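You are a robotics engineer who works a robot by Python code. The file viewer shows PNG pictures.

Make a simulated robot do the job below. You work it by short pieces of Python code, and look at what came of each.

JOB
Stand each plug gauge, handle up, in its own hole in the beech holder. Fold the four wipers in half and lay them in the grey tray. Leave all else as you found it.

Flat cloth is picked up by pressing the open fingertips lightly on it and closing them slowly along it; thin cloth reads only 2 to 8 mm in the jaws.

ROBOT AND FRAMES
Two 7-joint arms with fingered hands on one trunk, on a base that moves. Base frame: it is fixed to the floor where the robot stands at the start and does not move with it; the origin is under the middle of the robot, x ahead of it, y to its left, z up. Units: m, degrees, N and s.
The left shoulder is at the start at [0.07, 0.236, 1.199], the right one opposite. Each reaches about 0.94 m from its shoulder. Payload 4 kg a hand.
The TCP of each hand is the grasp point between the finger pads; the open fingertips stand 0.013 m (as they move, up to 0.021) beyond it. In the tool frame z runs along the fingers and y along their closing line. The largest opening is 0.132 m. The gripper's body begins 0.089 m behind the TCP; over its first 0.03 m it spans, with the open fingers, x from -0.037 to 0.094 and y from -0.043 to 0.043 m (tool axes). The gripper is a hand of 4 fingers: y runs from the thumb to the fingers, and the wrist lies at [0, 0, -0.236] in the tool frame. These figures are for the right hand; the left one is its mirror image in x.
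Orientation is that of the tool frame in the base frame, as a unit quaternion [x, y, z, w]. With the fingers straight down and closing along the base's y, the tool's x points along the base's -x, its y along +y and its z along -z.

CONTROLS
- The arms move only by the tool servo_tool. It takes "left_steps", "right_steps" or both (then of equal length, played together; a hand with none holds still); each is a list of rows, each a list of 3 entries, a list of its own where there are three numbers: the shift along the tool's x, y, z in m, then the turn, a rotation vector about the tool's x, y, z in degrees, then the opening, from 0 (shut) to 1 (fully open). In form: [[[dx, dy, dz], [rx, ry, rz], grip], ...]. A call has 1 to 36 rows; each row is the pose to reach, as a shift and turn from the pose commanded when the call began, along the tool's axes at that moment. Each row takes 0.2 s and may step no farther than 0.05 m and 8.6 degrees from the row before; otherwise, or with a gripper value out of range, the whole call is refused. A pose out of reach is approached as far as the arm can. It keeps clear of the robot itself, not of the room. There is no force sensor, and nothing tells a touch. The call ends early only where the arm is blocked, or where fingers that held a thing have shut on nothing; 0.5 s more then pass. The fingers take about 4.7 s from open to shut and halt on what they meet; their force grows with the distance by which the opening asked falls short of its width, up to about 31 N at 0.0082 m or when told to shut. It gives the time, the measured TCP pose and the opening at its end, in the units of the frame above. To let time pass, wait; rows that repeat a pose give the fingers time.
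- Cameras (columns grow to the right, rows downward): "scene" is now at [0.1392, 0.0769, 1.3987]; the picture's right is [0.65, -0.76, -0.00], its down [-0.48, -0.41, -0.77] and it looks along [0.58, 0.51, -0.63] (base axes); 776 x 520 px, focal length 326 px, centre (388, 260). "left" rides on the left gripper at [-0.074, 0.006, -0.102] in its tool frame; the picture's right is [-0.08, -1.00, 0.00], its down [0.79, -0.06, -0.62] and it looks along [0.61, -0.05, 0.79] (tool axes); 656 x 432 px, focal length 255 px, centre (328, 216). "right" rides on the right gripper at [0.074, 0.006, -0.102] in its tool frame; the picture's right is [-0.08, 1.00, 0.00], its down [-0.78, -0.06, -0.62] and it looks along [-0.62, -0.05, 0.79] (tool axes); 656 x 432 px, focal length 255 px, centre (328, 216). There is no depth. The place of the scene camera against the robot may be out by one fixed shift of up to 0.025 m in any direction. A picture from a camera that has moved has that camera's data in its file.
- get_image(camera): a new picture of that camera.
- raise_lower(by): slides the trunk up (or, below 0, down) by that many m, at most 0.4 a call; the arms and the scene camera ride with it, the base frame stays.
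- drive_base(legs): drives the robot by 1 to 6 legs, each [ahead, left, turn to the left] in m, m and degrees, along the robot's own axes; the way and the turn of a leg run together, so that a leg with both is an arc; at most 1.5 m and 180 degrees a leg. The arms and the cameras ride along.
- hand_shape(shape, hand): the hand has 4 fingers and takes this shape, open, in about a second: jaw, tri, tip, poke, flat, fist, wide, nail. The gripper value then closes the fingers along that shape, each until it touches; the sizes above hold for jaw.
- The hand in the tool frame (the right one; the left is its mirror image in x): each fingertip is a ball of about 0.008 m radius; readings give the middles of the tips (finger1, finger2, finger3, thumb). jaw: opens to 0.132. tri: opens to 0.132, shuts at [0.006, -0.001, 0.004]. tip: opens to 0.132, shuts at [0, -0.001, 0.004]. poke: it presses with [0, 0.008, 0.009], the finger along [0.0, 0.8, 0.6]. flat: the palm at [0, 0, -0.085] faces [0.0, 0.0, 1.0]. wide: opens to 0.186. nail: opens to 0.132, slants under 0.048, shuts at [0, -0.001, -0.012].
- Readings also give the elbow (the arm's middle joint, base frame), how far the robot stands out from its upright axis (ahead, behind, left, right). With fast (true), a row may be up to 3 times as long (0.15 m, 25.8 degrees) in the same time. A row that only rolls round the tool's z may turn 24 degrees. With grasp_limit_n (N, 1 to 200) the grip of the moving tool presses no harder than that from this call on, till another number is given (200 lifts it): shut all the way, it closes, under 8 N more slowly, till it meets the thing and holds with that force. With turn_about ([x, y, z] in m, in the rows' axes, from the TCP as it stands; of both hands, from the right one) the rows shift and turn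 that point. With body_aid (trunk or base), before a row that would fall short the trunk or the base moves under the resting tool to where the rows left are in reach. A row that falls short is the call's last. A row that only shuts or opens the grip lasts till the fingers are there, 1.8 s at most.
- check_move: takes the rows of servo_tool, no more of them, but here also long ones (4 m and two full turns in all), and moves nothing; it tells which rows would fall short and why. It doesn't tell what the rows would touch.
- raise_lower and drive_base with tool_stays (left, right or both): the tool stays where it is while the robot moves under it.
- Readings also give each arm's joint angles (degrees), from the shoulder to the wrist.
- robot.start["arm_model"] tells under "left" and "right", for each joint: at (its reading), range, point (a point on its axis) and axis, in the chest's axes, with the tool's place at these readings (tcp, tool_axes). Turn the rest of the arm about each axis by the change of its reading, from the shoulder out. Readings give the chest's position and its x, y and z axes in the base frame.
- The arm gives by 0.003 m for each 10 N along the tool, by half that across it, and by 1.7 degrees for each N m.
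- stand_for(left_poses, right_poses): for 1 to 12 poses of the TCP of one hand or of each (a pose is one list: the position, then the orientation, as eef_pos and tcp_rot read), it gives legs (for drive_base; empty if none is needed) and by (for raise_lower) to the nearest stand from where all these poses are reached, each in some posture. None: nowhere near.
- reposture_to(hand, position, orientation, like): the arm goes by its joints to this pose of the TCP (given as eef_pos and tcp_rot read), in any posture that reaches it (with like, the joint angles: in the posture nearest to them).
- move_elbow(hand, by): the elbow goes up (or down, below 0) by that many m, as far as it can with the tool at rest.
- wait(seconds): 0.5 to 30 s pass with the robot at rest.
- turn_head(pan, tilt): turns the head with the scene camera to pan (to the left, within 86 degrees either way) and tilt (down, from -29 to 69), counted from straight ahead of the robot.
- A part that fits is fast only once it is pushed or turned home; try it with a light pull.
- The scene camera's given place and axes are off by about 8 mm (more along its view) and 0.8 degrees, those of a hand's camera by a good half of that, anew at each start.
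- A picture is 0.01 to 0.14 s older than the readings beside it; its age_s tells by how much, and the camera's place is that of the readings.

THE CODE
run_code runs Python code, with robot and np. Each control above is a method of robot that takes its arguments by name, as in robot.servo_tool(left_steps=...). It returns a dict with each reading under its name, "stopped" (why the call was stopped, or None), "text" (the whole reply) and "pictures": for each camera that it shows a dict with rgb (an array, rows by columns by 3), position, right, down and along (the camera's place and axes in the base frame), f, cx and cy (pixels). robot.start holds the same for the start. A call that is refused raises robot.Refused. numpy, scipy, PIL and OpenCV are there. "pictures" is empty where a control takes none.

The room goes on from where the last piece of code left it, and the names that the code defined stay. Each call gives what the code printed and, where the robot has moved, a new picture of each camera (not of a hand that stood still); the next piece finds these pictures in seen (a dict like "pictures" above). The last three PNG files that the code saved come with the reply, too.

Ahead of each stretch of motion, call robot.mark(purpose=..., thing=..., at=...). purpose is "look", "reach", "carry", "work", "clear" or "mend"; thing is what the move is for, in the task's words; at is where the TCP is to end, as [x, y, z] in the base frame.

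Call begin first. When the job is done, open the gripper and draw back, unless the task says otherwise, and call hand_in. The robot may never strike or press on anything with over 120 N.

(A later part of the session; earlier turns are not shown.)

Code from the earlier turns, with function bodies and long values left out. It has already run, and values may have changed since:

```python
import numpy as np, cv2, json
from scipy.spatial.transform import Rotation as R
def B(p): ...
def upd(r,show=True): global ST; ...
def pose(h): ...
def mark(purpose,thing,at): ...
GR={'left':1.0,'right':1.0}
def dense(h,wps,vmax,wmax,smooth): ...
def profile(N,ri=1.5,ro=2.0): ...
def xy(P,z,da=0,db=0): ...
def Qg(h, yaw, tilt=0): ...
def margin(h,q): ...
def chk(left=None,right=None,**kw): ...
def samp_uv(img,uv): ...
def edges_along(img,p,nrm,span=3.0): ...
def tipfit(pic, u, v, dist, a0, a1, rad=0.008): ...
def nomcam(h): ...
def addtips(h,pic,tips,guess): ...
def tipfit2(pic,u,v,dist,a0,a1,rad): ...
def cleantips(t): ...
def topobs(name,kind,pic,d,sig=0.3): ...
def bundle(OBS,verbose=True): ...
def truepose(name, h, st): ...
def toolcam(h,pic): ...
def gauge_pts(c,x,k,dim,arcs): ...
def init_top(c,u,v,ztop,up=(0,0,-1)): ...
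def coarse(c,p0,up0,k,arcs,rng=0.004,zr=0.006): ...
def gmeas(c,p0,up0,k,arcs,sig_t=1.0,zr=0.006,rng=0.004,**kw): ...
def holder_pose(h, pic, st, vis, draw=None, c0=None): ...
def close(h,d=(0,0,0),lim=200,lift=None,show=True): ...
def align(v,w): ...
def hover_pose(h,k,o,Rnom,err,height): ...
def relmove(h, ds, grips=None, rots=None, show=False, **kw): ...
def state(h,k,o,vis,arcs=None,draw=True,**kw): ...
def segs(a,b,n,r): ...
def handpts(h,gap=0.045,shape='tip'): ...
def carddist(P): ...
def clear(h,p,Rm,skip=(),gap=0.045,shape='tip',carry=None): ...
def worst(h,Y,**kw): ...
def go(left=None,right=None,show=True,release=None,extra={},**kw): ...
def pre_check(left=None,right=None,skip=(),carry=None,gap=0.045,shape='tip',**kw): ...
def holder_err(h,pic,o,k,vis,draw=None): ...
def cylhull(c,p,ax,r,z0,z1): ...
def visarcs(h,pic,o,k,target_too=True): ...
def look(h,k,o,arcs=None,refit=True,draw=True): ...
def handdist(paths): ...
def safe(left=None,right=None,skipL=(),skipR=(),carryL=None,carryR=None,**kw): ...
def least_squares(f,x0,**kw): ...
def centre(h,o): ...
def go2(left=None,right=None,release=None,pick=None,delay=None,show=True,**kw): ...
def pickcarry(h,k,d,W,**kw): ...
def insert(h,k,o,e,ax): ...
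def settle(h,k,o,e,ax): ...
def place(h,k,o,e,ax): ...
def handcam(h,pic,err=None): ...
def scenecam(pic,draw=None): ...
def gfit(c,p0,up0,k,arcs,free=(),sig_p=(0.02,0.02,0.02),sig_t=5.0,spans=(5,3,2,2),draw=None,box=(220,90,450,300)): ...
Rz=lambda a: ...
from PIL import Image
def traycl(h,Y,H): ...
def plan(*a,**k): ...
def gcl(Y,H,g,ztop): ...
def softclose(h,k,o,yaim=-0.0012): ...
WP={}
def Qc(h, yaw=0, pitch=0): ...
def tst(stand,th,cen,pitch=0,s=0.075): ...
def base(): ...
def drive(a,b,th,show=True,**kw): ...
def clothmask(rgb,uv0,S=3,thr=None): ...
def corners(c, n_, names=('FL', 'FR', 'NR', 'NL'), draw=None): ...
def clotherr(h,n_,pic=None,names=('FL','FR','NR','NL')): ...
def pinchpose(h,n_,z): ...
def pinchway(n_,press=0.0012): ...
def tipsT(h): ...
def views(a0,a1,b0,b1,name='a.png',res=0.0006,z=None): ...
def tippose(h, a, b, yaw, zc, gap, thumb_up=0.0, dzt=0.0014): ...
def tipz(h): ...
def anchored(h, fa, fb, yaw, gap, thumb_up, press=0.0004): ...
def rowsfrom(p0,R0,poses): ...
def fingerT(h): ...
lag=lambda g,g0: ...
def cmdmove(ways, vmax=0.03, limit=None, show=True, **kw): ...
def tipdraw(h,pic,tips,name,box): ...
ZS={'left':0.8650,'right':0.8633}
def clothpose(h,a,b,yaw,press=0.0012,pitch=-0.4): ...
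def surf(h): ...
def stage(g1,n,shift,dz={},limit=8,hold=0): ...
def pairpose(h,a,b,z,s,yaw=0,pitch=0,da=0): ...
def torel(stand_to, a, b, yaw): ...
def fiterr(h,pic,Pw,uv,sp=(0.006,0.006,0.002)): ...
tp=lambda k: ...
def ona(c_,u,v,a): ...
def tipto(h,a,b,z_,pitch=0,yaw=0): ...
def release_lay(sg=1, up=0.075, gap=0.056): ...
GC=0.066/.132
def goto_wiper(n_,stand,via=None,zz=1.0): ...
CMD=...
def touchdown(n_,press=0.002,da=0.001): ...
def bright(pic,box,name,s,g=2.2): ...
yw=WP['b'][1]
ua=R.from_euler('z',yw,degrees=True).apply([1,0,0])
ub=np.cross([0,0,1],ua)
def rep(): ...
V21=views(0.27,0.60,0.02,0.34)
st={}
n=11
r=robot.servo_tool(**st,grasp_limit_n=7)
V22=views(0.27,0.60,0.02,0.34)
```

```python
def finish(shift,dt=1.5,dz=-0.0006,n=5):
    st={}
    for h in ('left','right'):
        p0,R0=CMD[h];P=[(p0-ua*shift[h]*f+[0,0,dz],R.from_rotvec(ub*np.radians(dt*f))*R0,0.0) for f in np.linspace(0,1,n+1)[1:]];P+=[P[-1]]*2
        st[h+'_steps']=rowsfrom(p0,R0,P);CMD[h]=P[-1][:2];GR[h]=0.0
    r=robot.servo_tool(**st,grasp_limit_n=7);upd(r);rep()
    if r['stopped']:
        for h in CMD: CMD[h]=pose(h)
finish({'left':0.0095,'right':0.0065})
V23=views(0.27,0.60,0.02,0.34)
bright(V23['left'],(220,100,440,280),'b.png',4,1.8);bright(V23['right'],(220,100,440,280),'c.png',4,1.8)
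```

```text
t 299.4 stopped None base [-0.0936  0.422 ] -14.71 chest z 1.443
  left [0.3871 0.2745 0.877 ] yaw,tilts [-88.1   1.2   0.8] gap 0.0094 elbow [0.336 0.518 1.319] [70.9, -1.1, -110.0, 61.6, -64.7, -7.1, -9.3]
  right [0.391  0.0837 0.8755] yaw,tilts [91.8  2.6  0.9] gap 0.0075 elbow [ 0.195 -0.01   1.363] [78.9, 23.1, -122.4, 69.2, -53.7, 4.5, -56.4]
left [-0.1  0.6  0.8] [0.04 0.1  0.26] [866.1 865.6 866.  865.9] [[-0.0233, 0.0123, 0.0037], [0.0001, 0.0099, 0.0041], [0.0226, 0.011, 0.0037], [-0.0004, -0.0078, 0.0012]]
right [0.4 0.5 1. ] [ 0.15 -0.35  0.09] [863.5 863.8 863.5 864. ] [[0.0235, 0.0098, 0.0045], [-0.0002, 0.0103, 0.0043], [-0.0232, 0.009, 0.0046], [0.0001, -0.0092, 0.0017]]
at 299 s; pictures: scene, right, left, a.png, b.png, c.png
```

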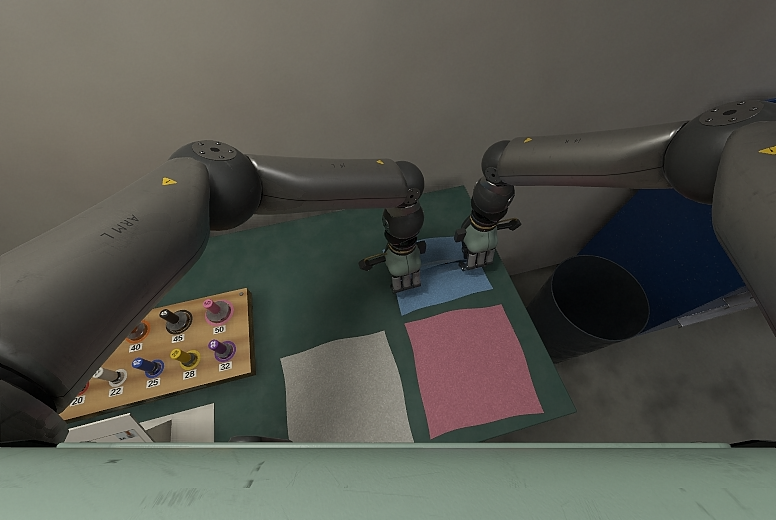

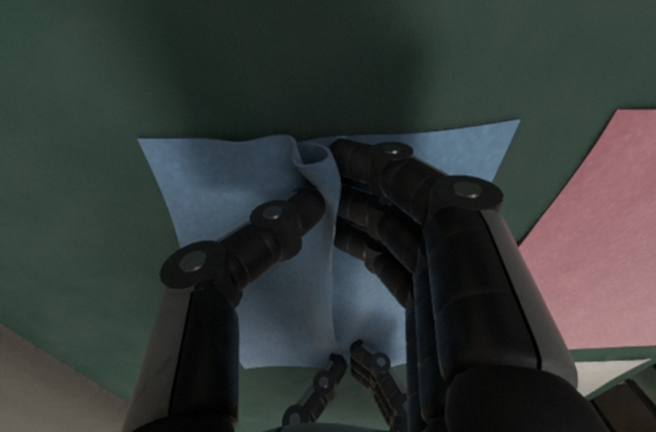

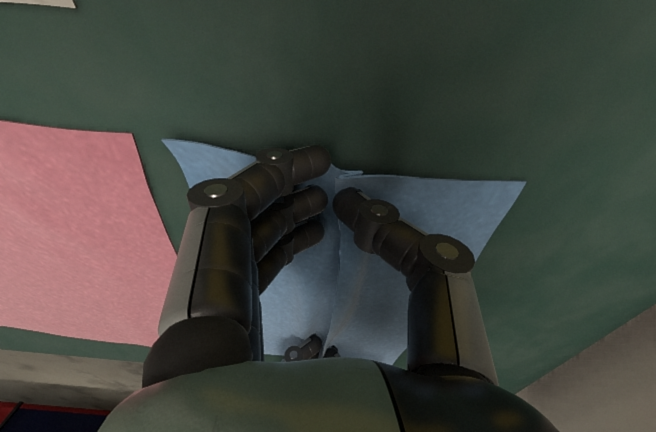

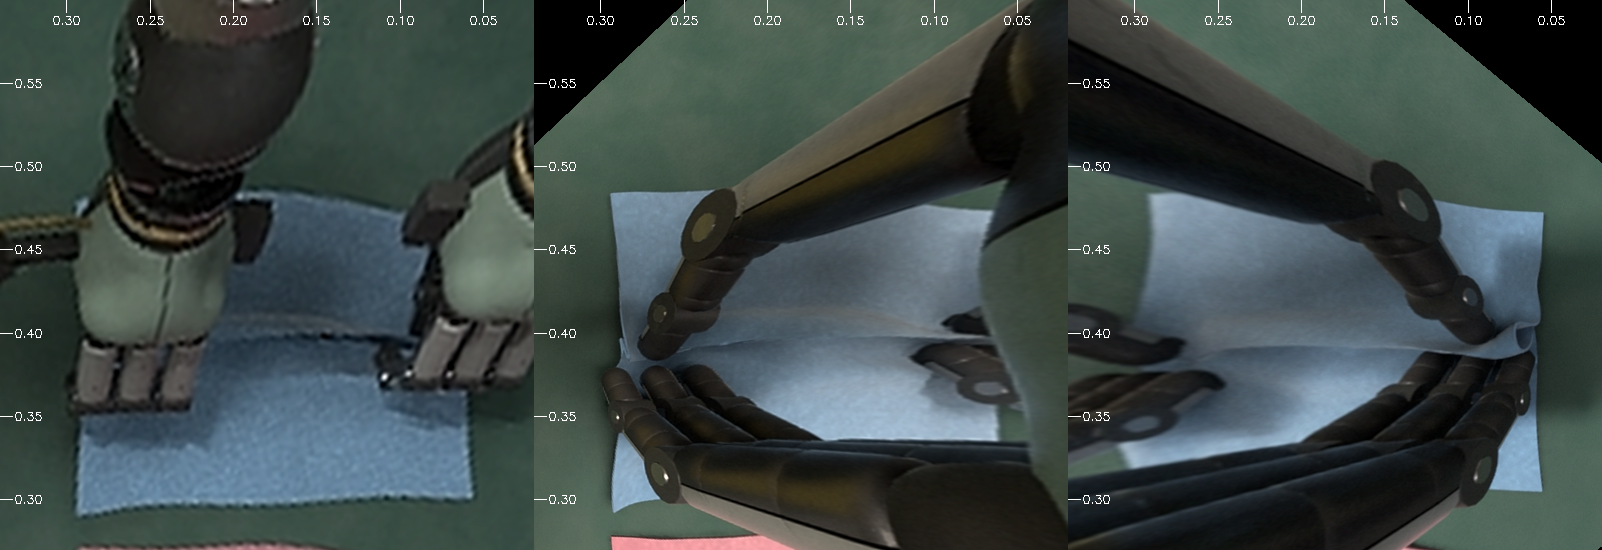

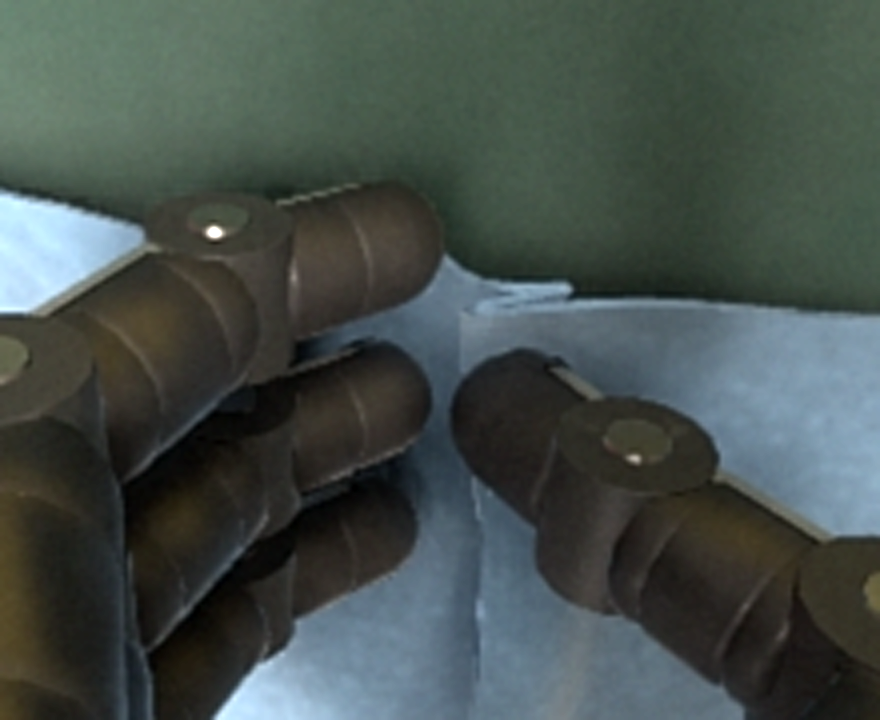

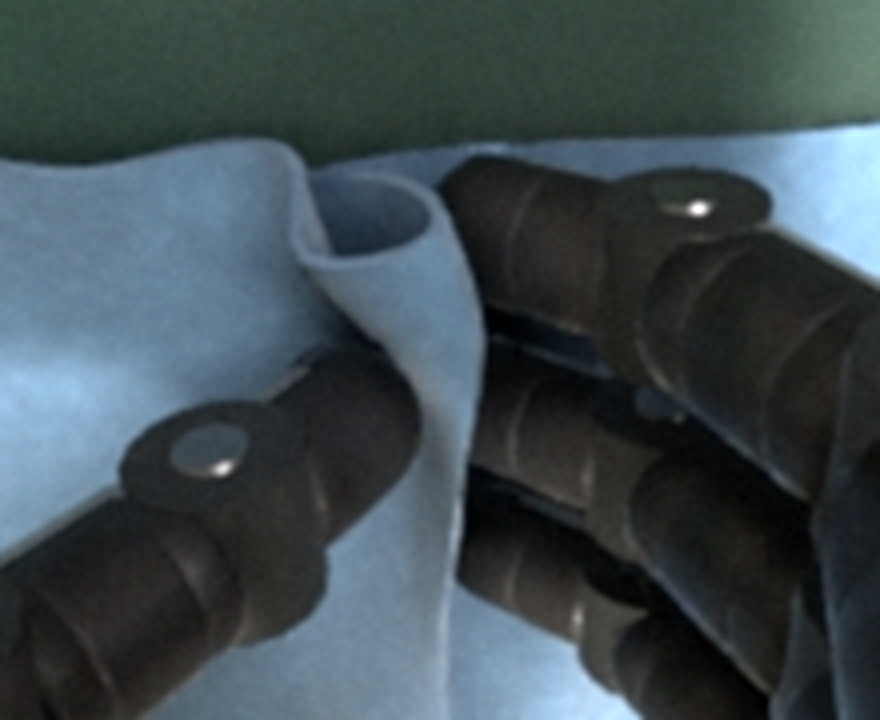

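```python
h='left';p0,R0=CMD[h];print(fingerT(h)[[1,3]].round(4))
R1=R.from_rotvec(ub*np.radians(-1.4))*R0;g1=0.024/.132
p1=p0+ua*0.0105+[0,0,-0.0012]
P=[(p0+[0,0,0.004],R0,0.0),(p0+[0,0,0.008],R0,g1),(p0+ua*0.004+[0,0,0.009],R1,g1),(p0+ua*0.008+[0,0,0.009],R1,g1)]+[(p1+[0,0,d],R1,g1) for d in (0.009,0.009,0.009,0.009,0.005,0.002,0)]
mark('mend','blue wiper',p1)
r=robot.servo_tool(left_steps=rowsfrom(p0,R0,P));upd(r);CMD[h]=P[-1][:2];GR[h]=g1;rep();print(fingerT(h)[[1,3]].round(4))
V24=views(0.27,0.60,0.02,0.34)
bright(V24['left'],(220,100,440,280),'b.png',4,1.8);bright(V24['right'],(280,315,410,395),'c.png',8,2.0)
```

```text
[[0.3745 0.272  0.8707]
 [0.3923 0.2731 0.8728]]
t 302.0 stopped None base [-0.0936  0.422 ] -14.71 chest z 1.4433
  left [0.3982 0.2744 0.8782] yaw,tilts [-88.1  -0.5   0.5] gap 0.0238 elbow [0.336 0.519 1.321] [71.1, -1.0, -110.2, 61.1, -64.0, -8.1, -9.8]
  right [0.3909 0.084  0.8755] yaw,tilts [91.6  2.8  0.7] gap 0.0061 elbow [ 0.197 -0.009  1.363] [78.8, 22.8, -122.4, 68.8, -53.9, 4.7, -56.4]
left [0.5 0.2 3.2] [-0.35 -0.18  0.24] [865.3 866.4 865.2 865.2] [[-0.024, 0.0205, 0.0053], [0.0003, 0.0199, 0.0043], [0.0231, 0.0197, 0.0057], [-0.0007, -0.0211, 0.0032]]
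right [0.3 0.8 1. ] [-0.   -0.18 -0.06] [864.2 863.3 864.  863.9] [[0.0229, 0.0087, 0.0038], [0.0001, 0.0096, 0.0048], [-0.0233, 0.0071, 0.004], [0.0001, -0.0092, 0.0017]]
[[0.3757 0.2713 0.8716]
 [0.4167 0.2737 0.872 ]]
at 302 s; pictures: scene, left, a.png, b.png, c.png
```

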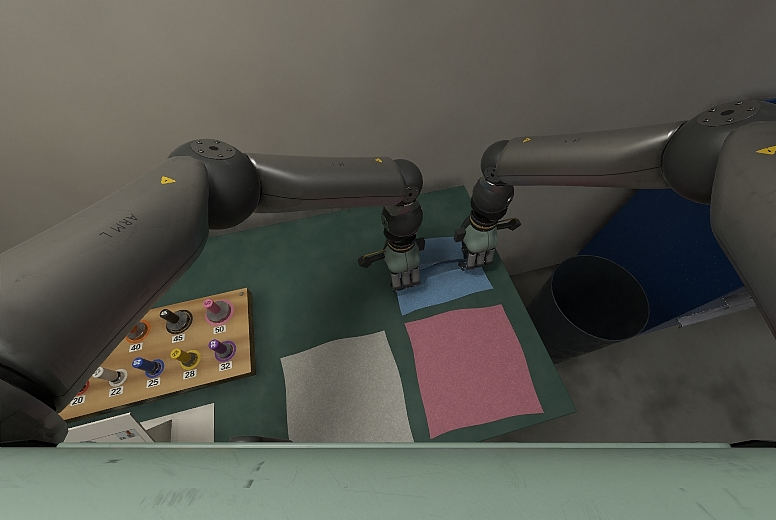

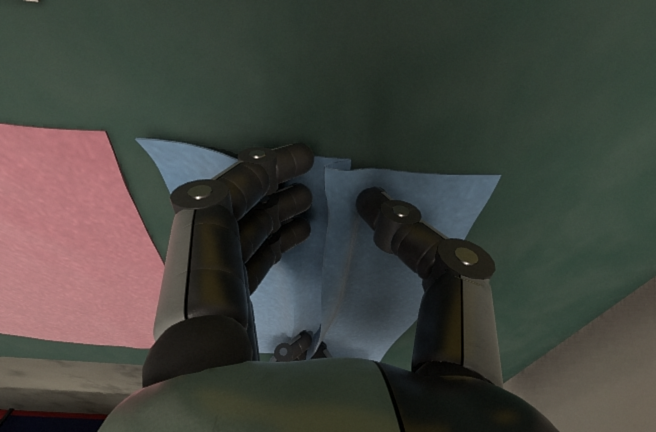

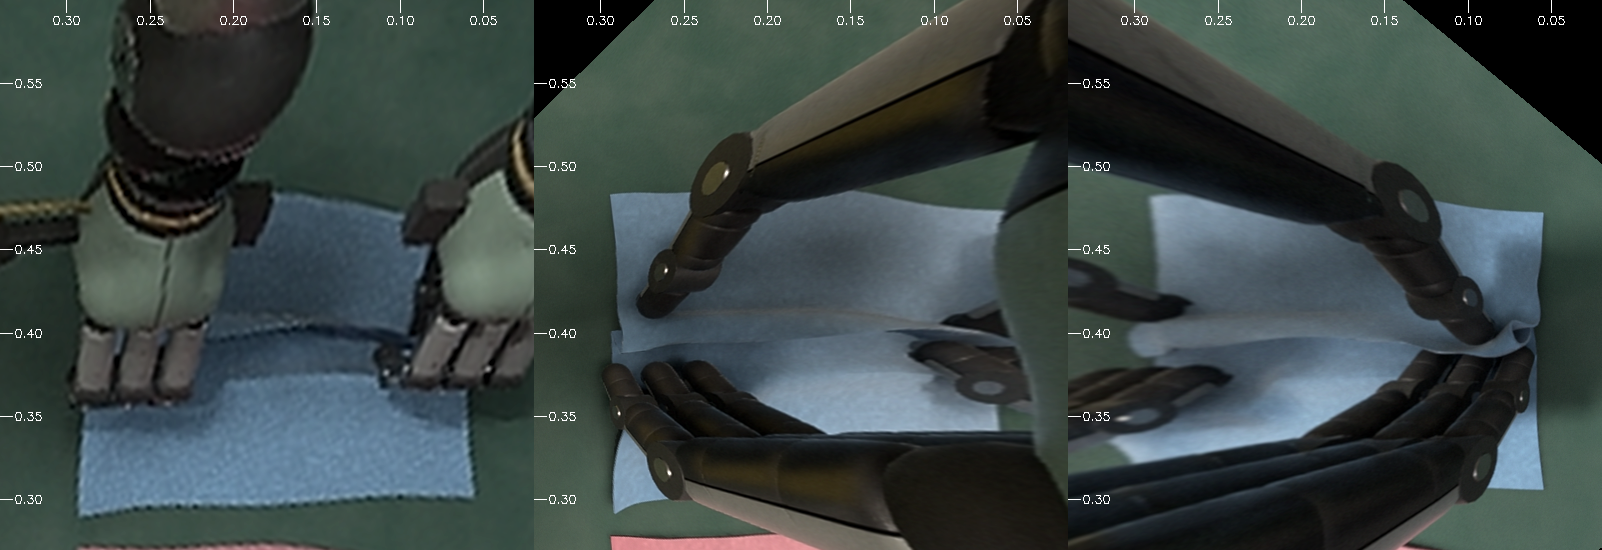

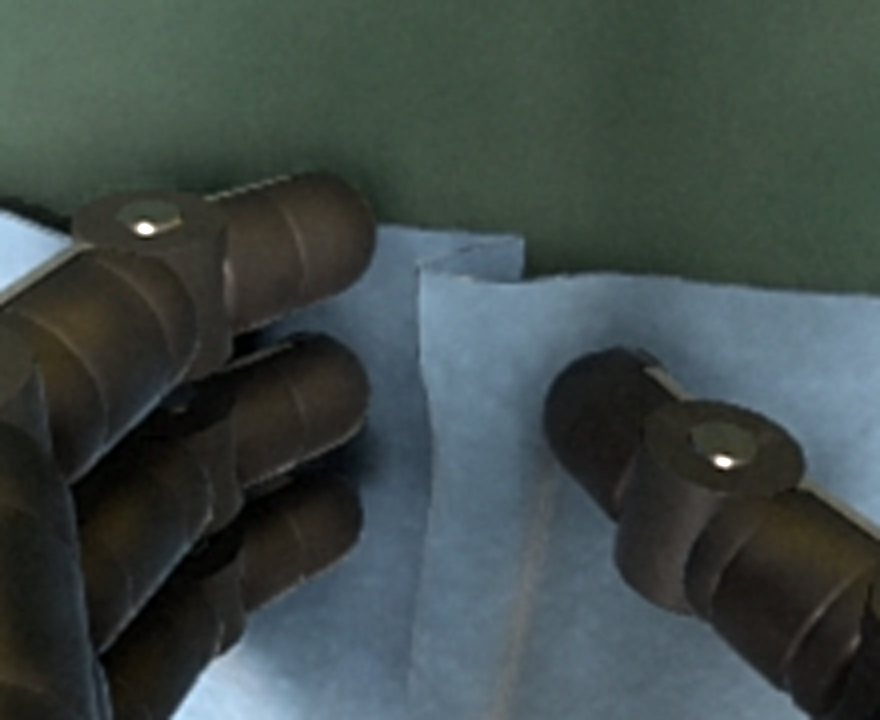

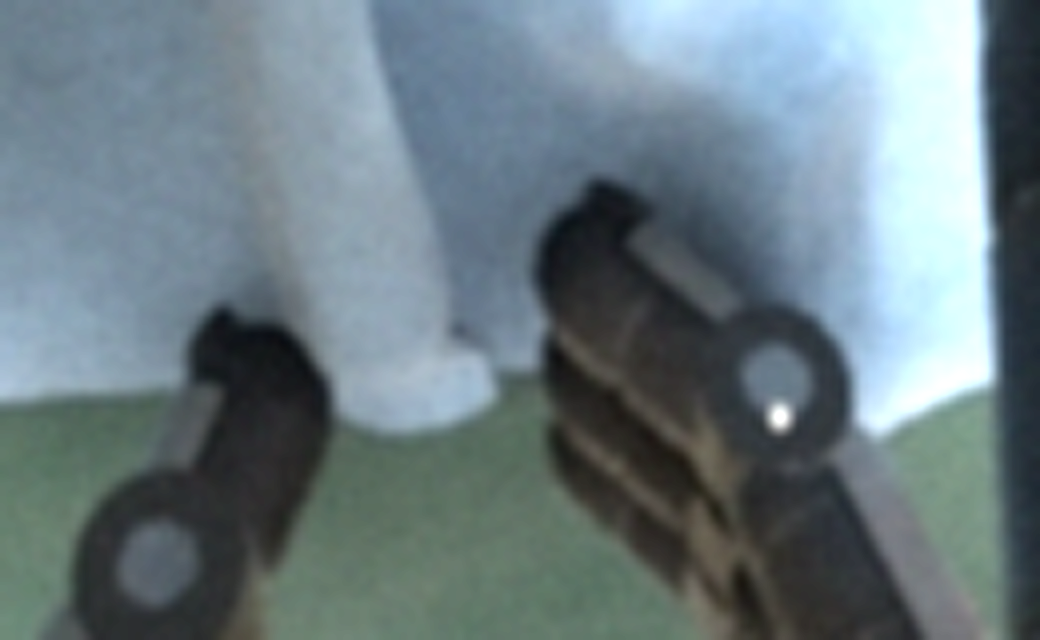

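```python
p0,R0=CMD[h];g2=0.040/.132;p1=p0-ua*0.008+[0,0,0.0004]
R1=R.from_rotvec(ub*np.radians(0.1))*R0
P=[(p0+[0,0,0.006],R0,g1),(p0-ua*0.002+[0,0,0.007],R1,g2),(p0-ua*0.005+[0,0,0.007],R1,g2)]+[(p1+[0,0,d],R1,g2) for d in (0.007,0.007,0.004,0.0015,0,0)]
n=7
P+=[(p1+ua*0.0125*min(1,i/n+0.1),R1,(0.040-0.025*i/n)/.132) for i in range(1,n+1)]
mark('work','blue wiper',P[-1][0])
r=robot.servo_tool(left_steps=rowsfrom(p0,R0,P),grasp_limit_n=7);upd(r);CMD[h]=P[-1][:2];GR[h]=P[-1][2];rep();print(fingerT(h)[[1,3]].round(4))
V25=views(0.27,0.60,0.02,0.34)
bright(V25['left'],(220,100,440,280),'b.png',4,1.8);bright(V25['right'],(280,315,410,395),'c.png',8,2.0)
```

```text
t 306.1 stopped None base [-0.0937  0.422 ] -14.71 chest z 1.4432
  left [0.3992 0.274  0.8773] yaw,tilts [-88.4   0.1   0.7] gap 0.0235 elbow [0.335 0.515 1.32 ] [71.0, -1.6, -110.2, 59.5, -64.4, -7.1, -10.9]
  right [0.3908 0.0838 0.8754] yaw,tilts [91.6  2.9  0.8] gap 0.0061 elbow [ 0.196 -0.009  1.363] [78.8, 22.9, -122.4, 68.7, -53.8, 4.8, -56.5]
left [-3.  -0.3  1.9] [-0.14  0.36 -0.07] [865.1 864.4 865.8 866.7] [[-0.023, 0.0167, 0.0048], [0.0002, 0.023, 0.0057], [0.0225, 0.0172, 0.0042], [-0.0005, -0.0158, 0.0007]]
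right [0.3 0.6 0.9] [ 0.08 -0.1  -0.06] [863.7 863.2 863.9 863.8] [[0.023, 0.0086, 0.0042], [0.0001, 0.0096, 0.0048], [-0.0233, 0.0071, 0.004], [0.0001, -0.0092, 0.0017]]
[[0.3735 0.271  0.8696]
 [0.4124 0.2729 0.8735]]
at 306 s; pictures: scene, a.png, b.png, c.png
```

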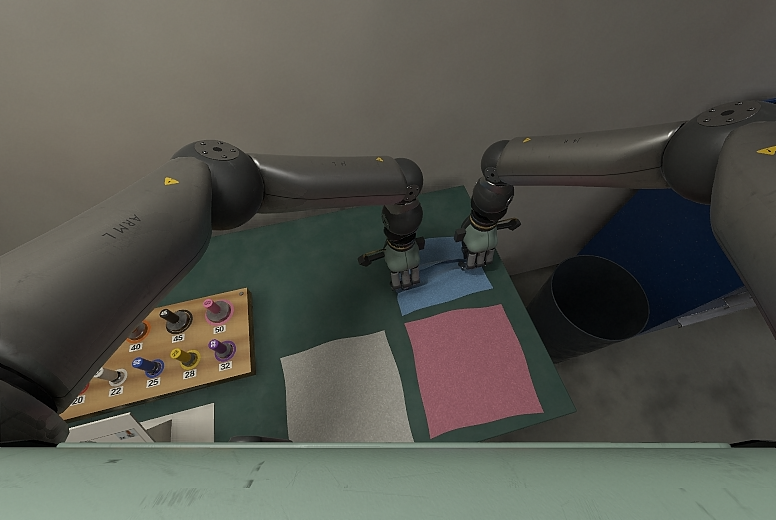

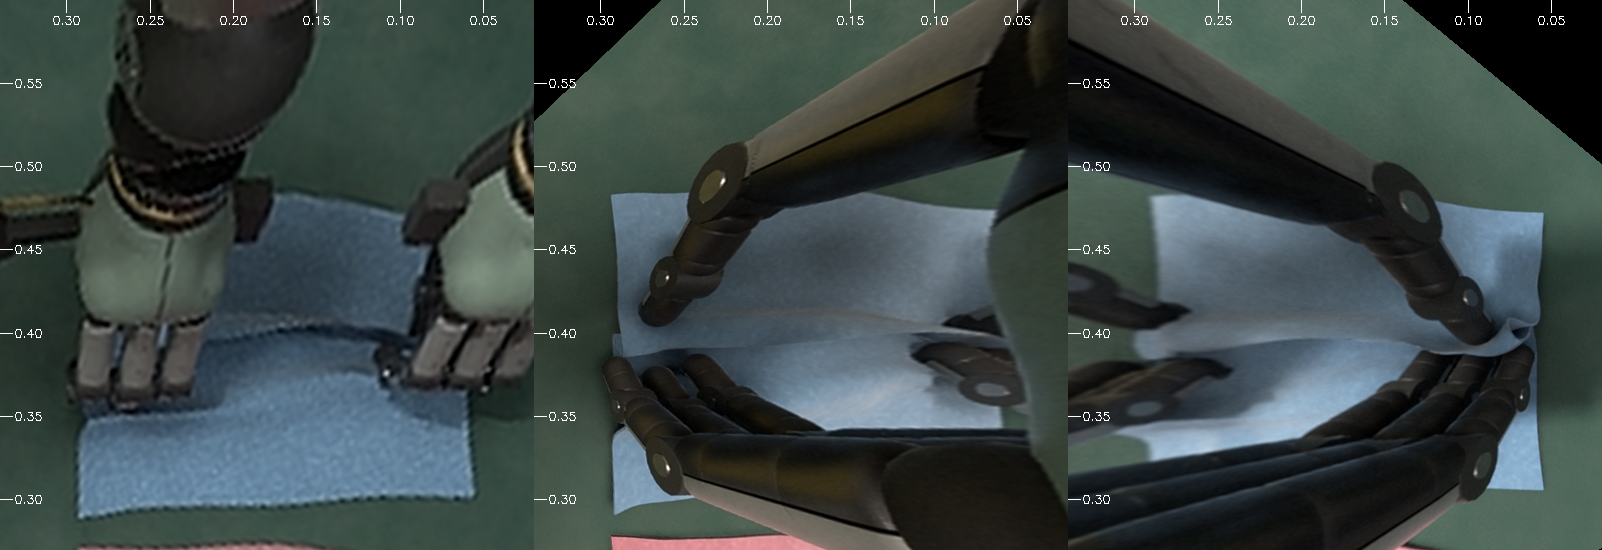

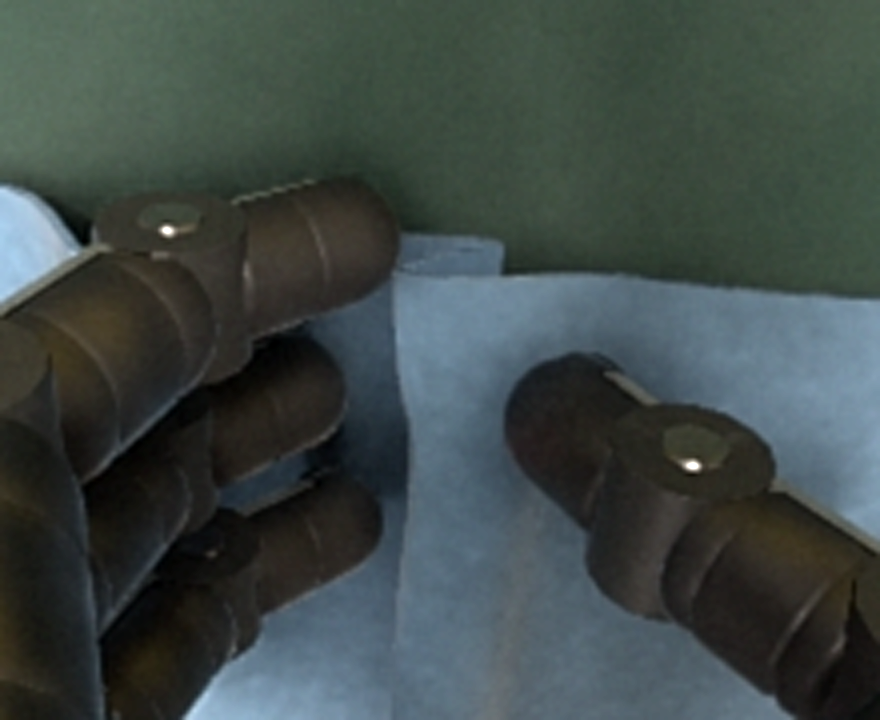

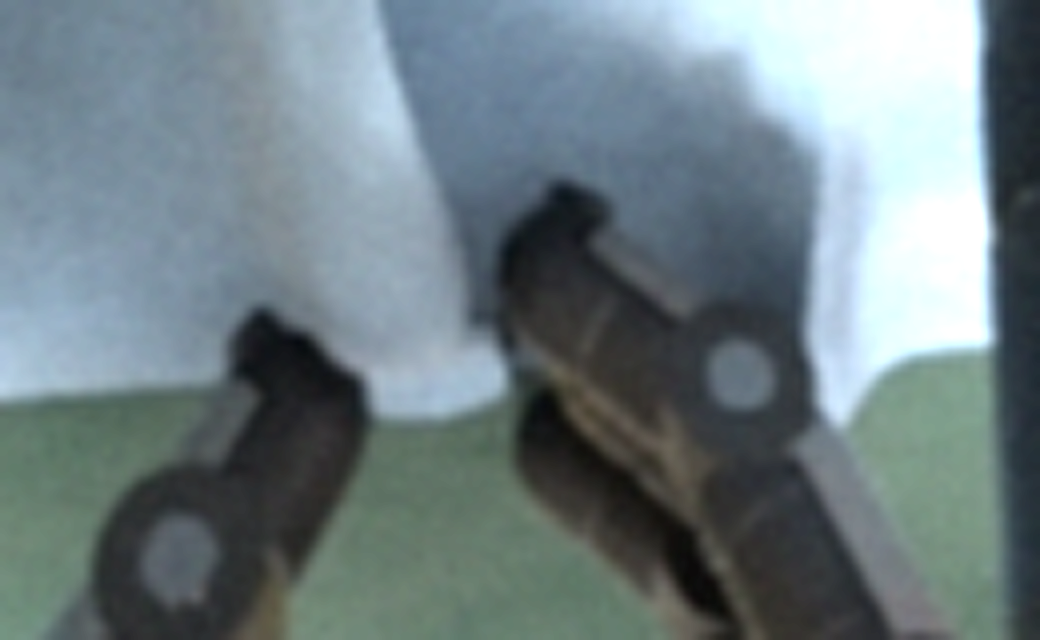

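```python
pl,Rl=pose('left');pr,Rr=pose('right');G6=0.05/.132
CMDl=CMD['left']
ways={'left':[(pl+[0,0,0.012],None,0.026/.132,0.005),(pl+[-0.002,-0.012,0.05],Rl,G6,0.008)],
      'right':[(pr+[0,0,0.004],None,0.0,0.001),(pr+[0.012,0.004,0.06],R.from_rotvec(ub*np.radians(-2.2))*Rr,0.0,0.01)]}
mark('mend','blue wiper',ways['right'][-1][0])
cmdmove(ways);rep()
V26=views(0.27,0.60,0.02,0.34)
bright(V26['left'],(150,80,520,380),'b.png',3,1.8);bright(V26['right'],(200,200,460,400),'c.png',4,2.0)
```

```text
t 309.0 stopped None base [-0.0936  0.422 ] -14.71 chest z 1.4422
  left [0.3975 0.263  0.9269] yaw,tilts [-88.3   0.1   0.8] gap 0.0485 elbow [0.346 0.517 1.351] [76.4, -0.8, -108.3, 66.3, -68.8, -5.6, -5.5]
  right [0.4034 0.0886 0.9355] yaw,tilts [91.7  0.8  1.1] gap 0.0026 elbow [ 0.191 -0.029  1.4  ] [85.2, 26.6, -119.5, 77.6, -58.1, 3.3, -53.5]
left [ 0.4  0.9 -0.4] [ 0.16 -0.01  0.16] [915.7 914.6 915.6 912.2] [[-0.0238, 0.0329, 0.0043], [-0.0004, 0.0319, 0.0054], [0.023, 0.0335, 0.0044], [0.0005, -0.0334, 0.0043]]
right [0.5 0.8 0.1] [0.22 0.15 0.06] [923.5 922.9 924.3 924.2] [[0.0229, 0.0057, 0.0041], [0.0001, 0.0096, 0.0048], [-0.0227, 0.0063, 0.0035], [0.0003, -0.0086, 0.0018]]
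at 309 s; pictures: scene, right, left, a.png, b.png, c.png
```

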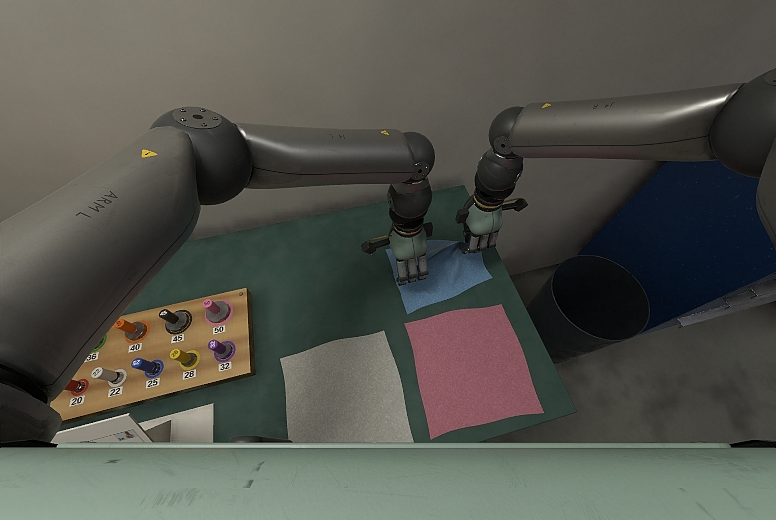

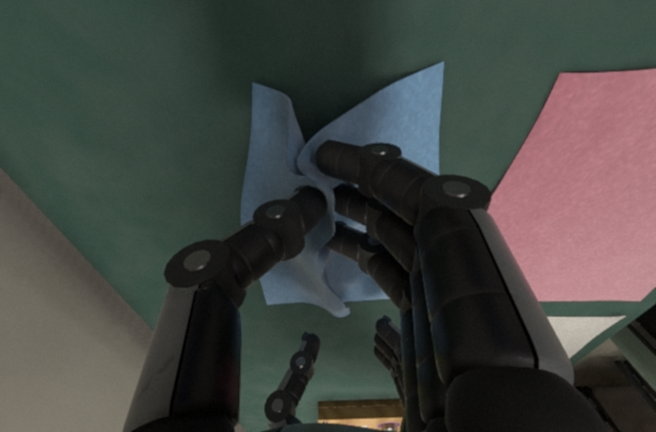

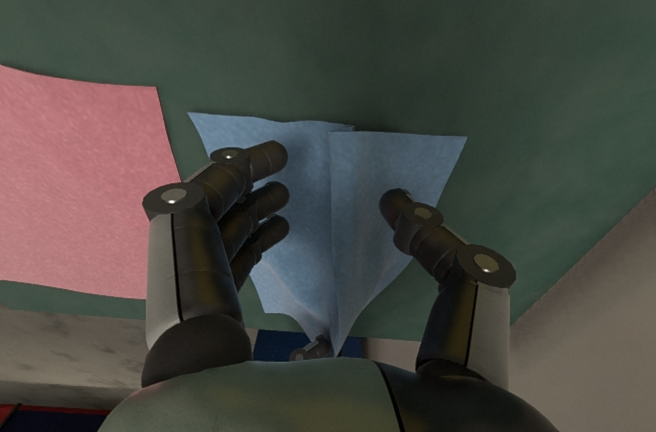

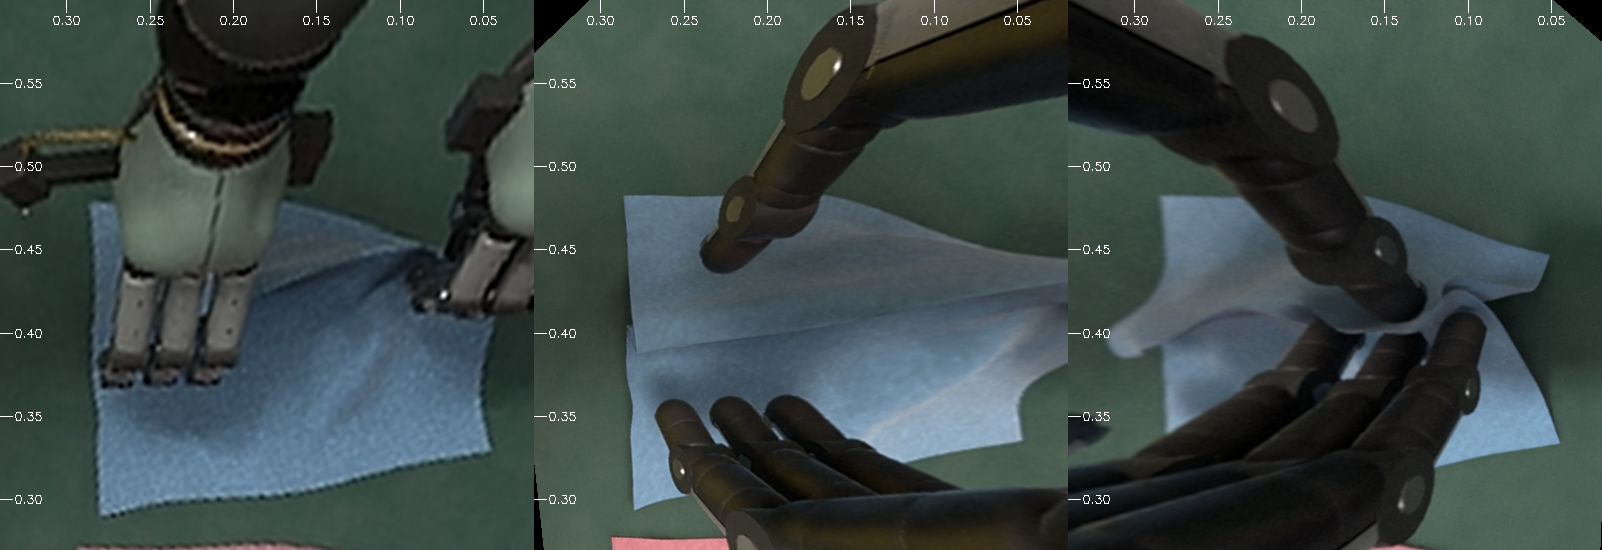

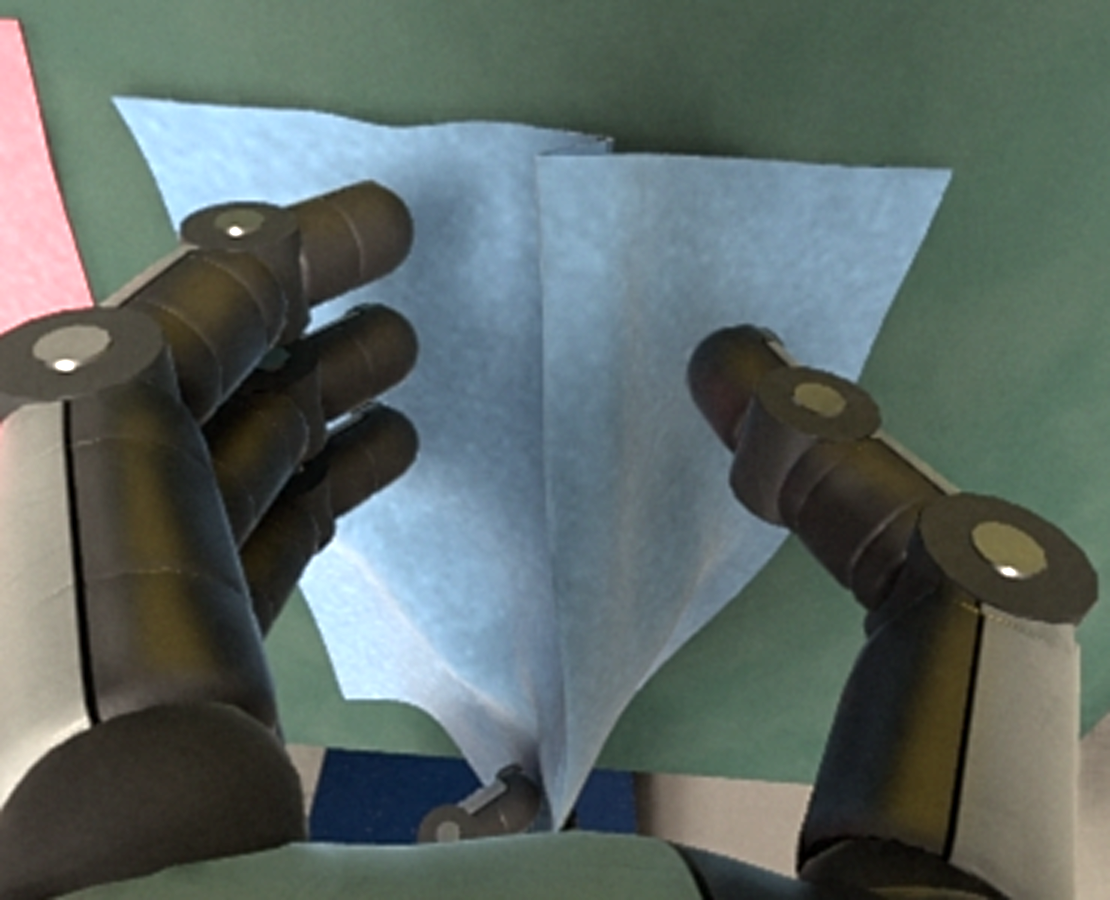

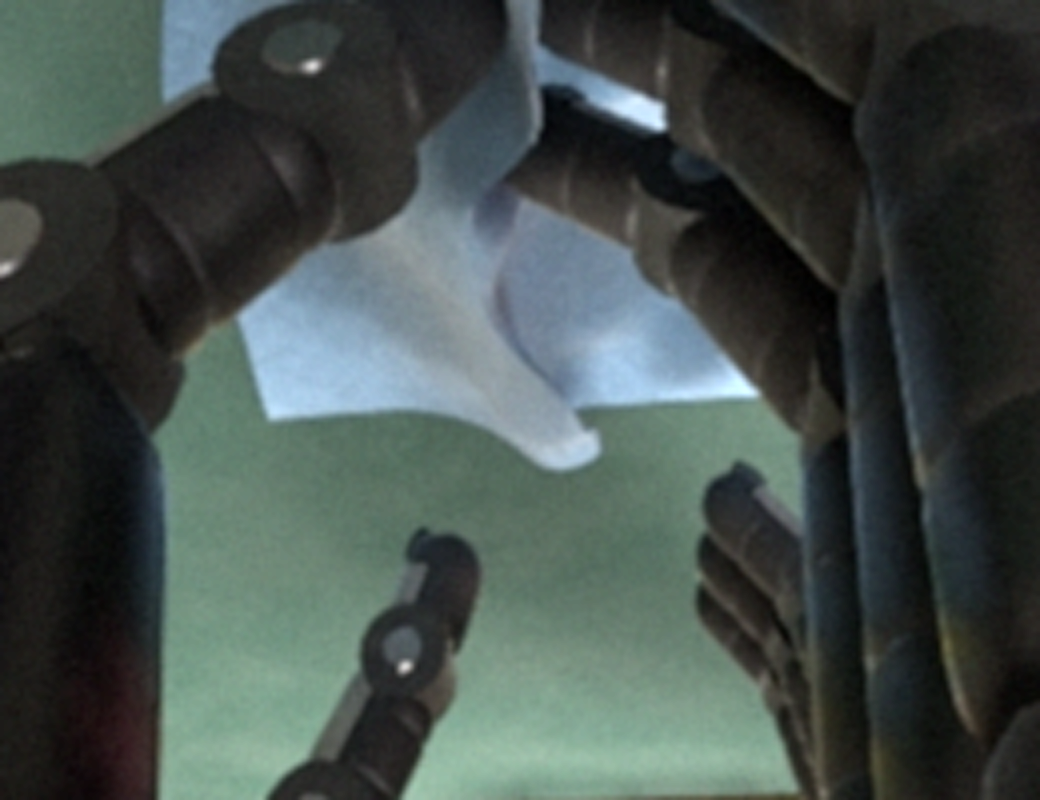

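```python
h='left';ZS['left']=0.8654
p1,R1=clothpose(h,0.376+0.0335,0.251,2,press=0.0,pitch=-0.9)
mark('mend','blue wiper',p1)
cmdmove({h:[(p1+[-0.004,0,0.03],R1,G6,0.01),(p1+[-0.003,0,0.008],R1,G6,0.008),(p1,R1,G6,0.004)]},show=False);rep();print(fingerT(h)[[1,3]].round(4))
n=9;P=[(p1-ua*0.0175*i/n,R1,(0.05-0.035*i/n)/.132) for i in range(1,n+1)]
r=robot.servo_tool(left_steps=rowsfrom(p1,R1,P),grasp_limit_n=7);upd(r);CMD[h]=P[-1][:2];GR[h]=P[-1][2];rep();print(fingerT(h)[[1,3]].round(4))
V27=views(0.27,0.60,0.02,0.34)
bright(V27['left'],(220,100,440,280),'b.png',4,1.8);bright(V27['right'],(270,240,420,360),'c.png',7,2.0)
```

```text
left [ 0.2 -0.1  0.3] [-0.09  0.25 -0.14] [867.  866.1 867.  864. ] [[-0.0238, 0.0329, 0.0043], [0.0004, 0.0337, 0.0053], [0.023, 0.0335, 0.0044], [0.0005, -0.0334, 0.0043]]
right [ 0.2  0.7 -0.2] [0.23 0.31 0.06] [923.4 922.7 925.2 923.8] [[0.0235, 0.005, 0.0039], [0.0001, 0.0096, 0.0048], [-0.0224, 0.0053, 0.0024], [0.0003, -0.0086, 0.0018]]
[[0.3753 0.2494 0.8712]
 [0.4424 0.2515 0.8709]]
t 313.5 stopped None base [-0.0936  0.422 ] -14.71 chest z 1.4422
  left [0.3938 0.2525 0.8776] yaw,tilts [-88.3  -0.3   0.7] gap 0.0163 elbow [0.327 0.495 1.321] [71.2, -5.2, -111.3, 56.7, -64.2, -6.0, -9.6]
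  right [0.4031 0.0885 0.9352] yaw,tilts [91.7  1.   1.1] gap 0.0026 elbow [ 0.191 -0.028  1.4  ] [85.1, 26.6, -119.5, 77.6, -58.0, 3.4, -53.5]
left [-0.2 -0.  -0.6] [-0.09  0.25 -0.14] [866.2 865.5 866.  865.6] [[-0.0228, 0.0147, 0.0039], [0.0, 0.0145, 0.0046], [0.0226, 0.0151, 0.0041], [-0.0006, -0.0137, 0.0022]]
right [ 0.2  0.7 -0.2] [0.23 0.31 0.06] [923.4 922.7 925.2 923.8] [[0.0235, 0.005, 0.0039], [0.0001, 0.0096, 0.0048], [-0.0224, 0.0053, 0.0024], [0.0003, -0.0086, 0.0018]]
[[0.3766 0.2499 0.8707]
 [0.4048 0.2514 0.8725]]
at 314 s; pictures: scene, left, a.png, b.png, c.png
```

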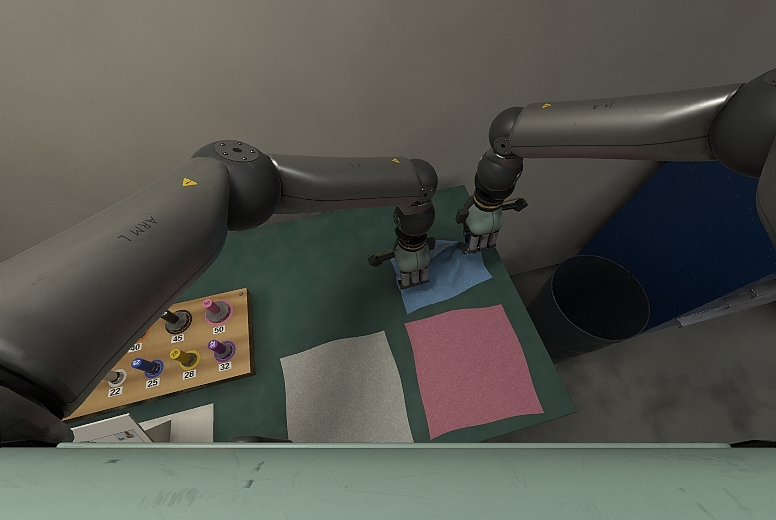

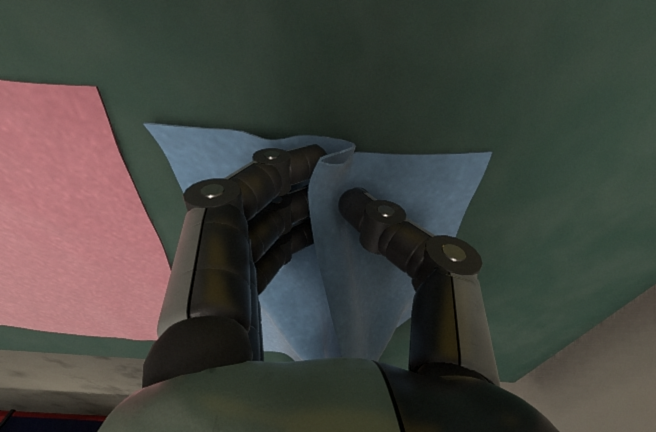

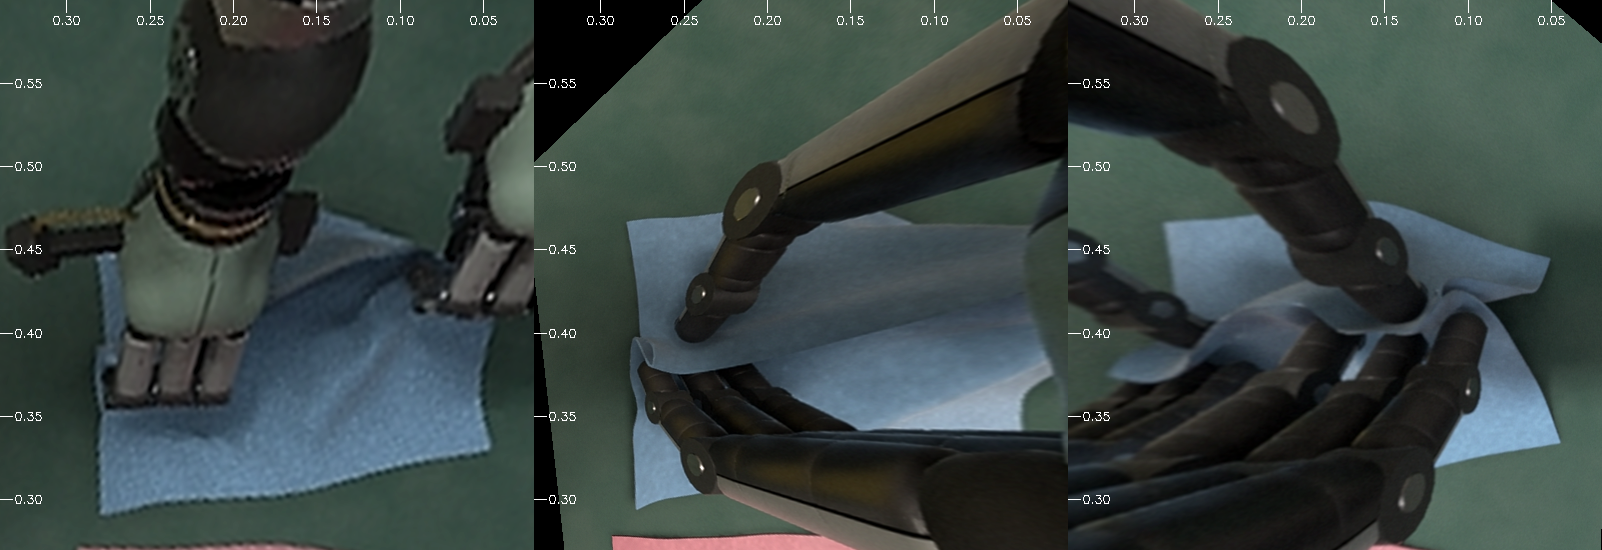

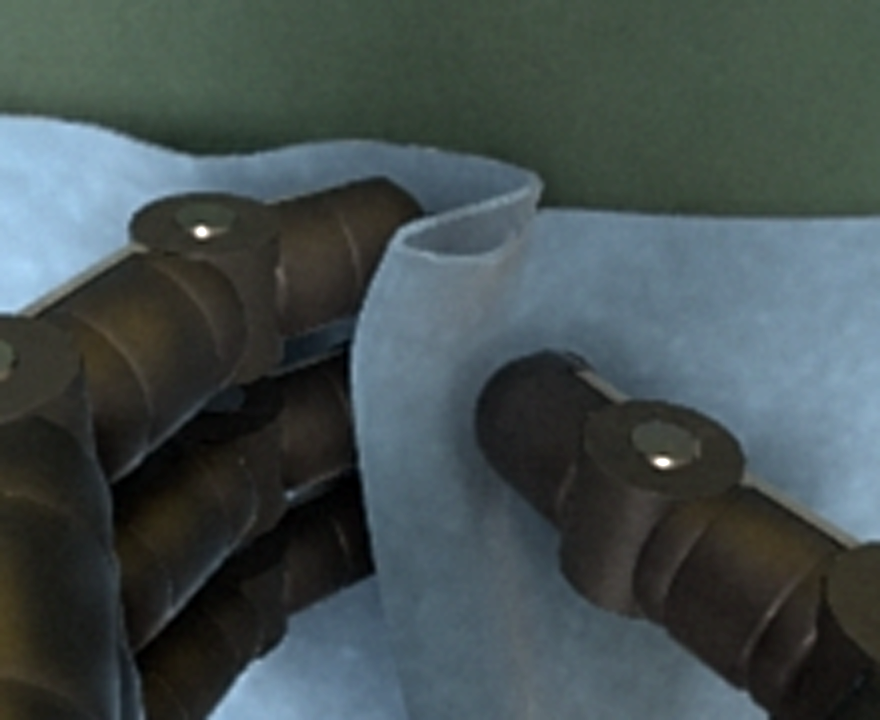

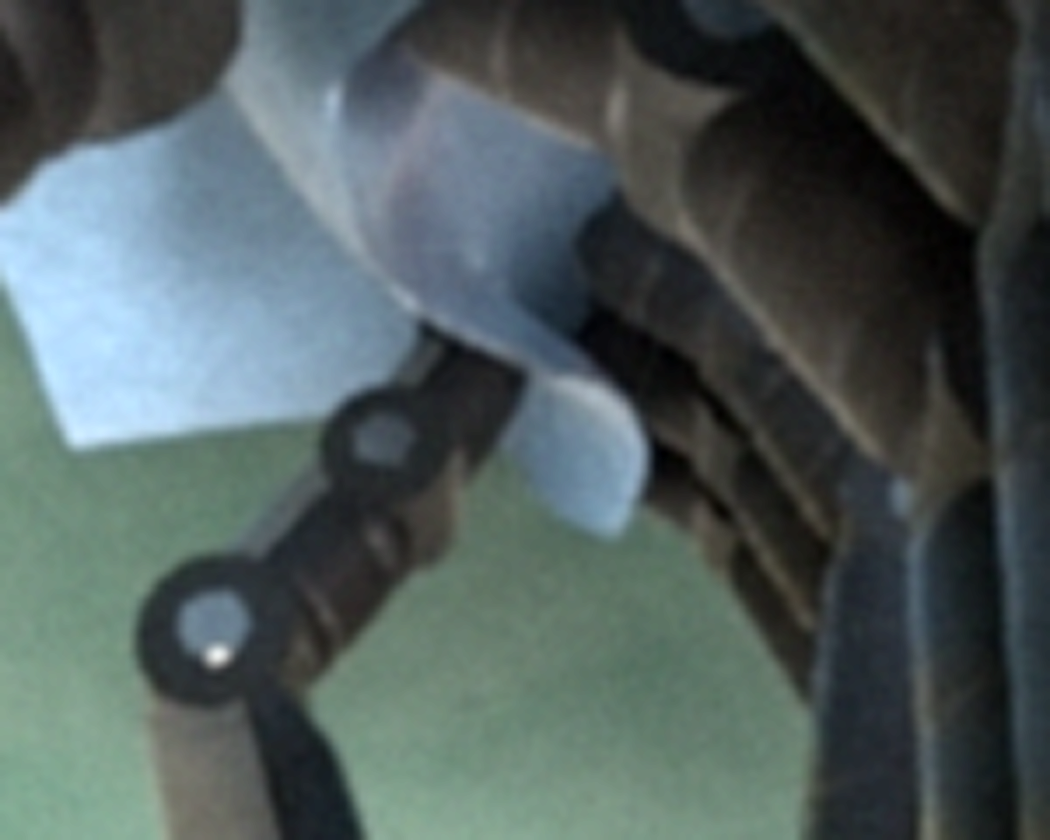

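```python
import inspect
pics={k:robot.get_image(camera=k)['pictures'][k] for k in ('scene','left','right')}
L=Image.fromarray(pics['left']['rgb']).resize((1312,864),Image.LANCZOS);L.save('a.png')
Image.fromarray(pics['right']['rgb']).resize((1312,864),Image.LANCZOS).save('b.png')
Image.fromarray(pics['scene']['rgb']).resize((1552,1040),Image.LANCZOS).save('c.png')
rep()
```

```text
left [-0.2 -0.  -0.6] [-0.09  0.25 -0.14] [866.2 865.5 866.  865.6] [[-0.0228, 0.0147, 0.0039], [0.0, 0.0145, 0.0046], [0.0226, 0.0151, 0.0041], [-0.0006, -0.0137, 0.0022]]
right [ 0.2  0.7 -0.2] [0.23 0.31 0.06] [923.4 922.7 925.2 923.8] [[0.0235, 0.005, 0.0039], [0.0001, 0.0096, 0.0048], [-0.0224, 0.0053, 0.0024], [0.0003, -0.0086, 0.0018]]
at 314 s; pictures: a.png, b.png, c.png
```

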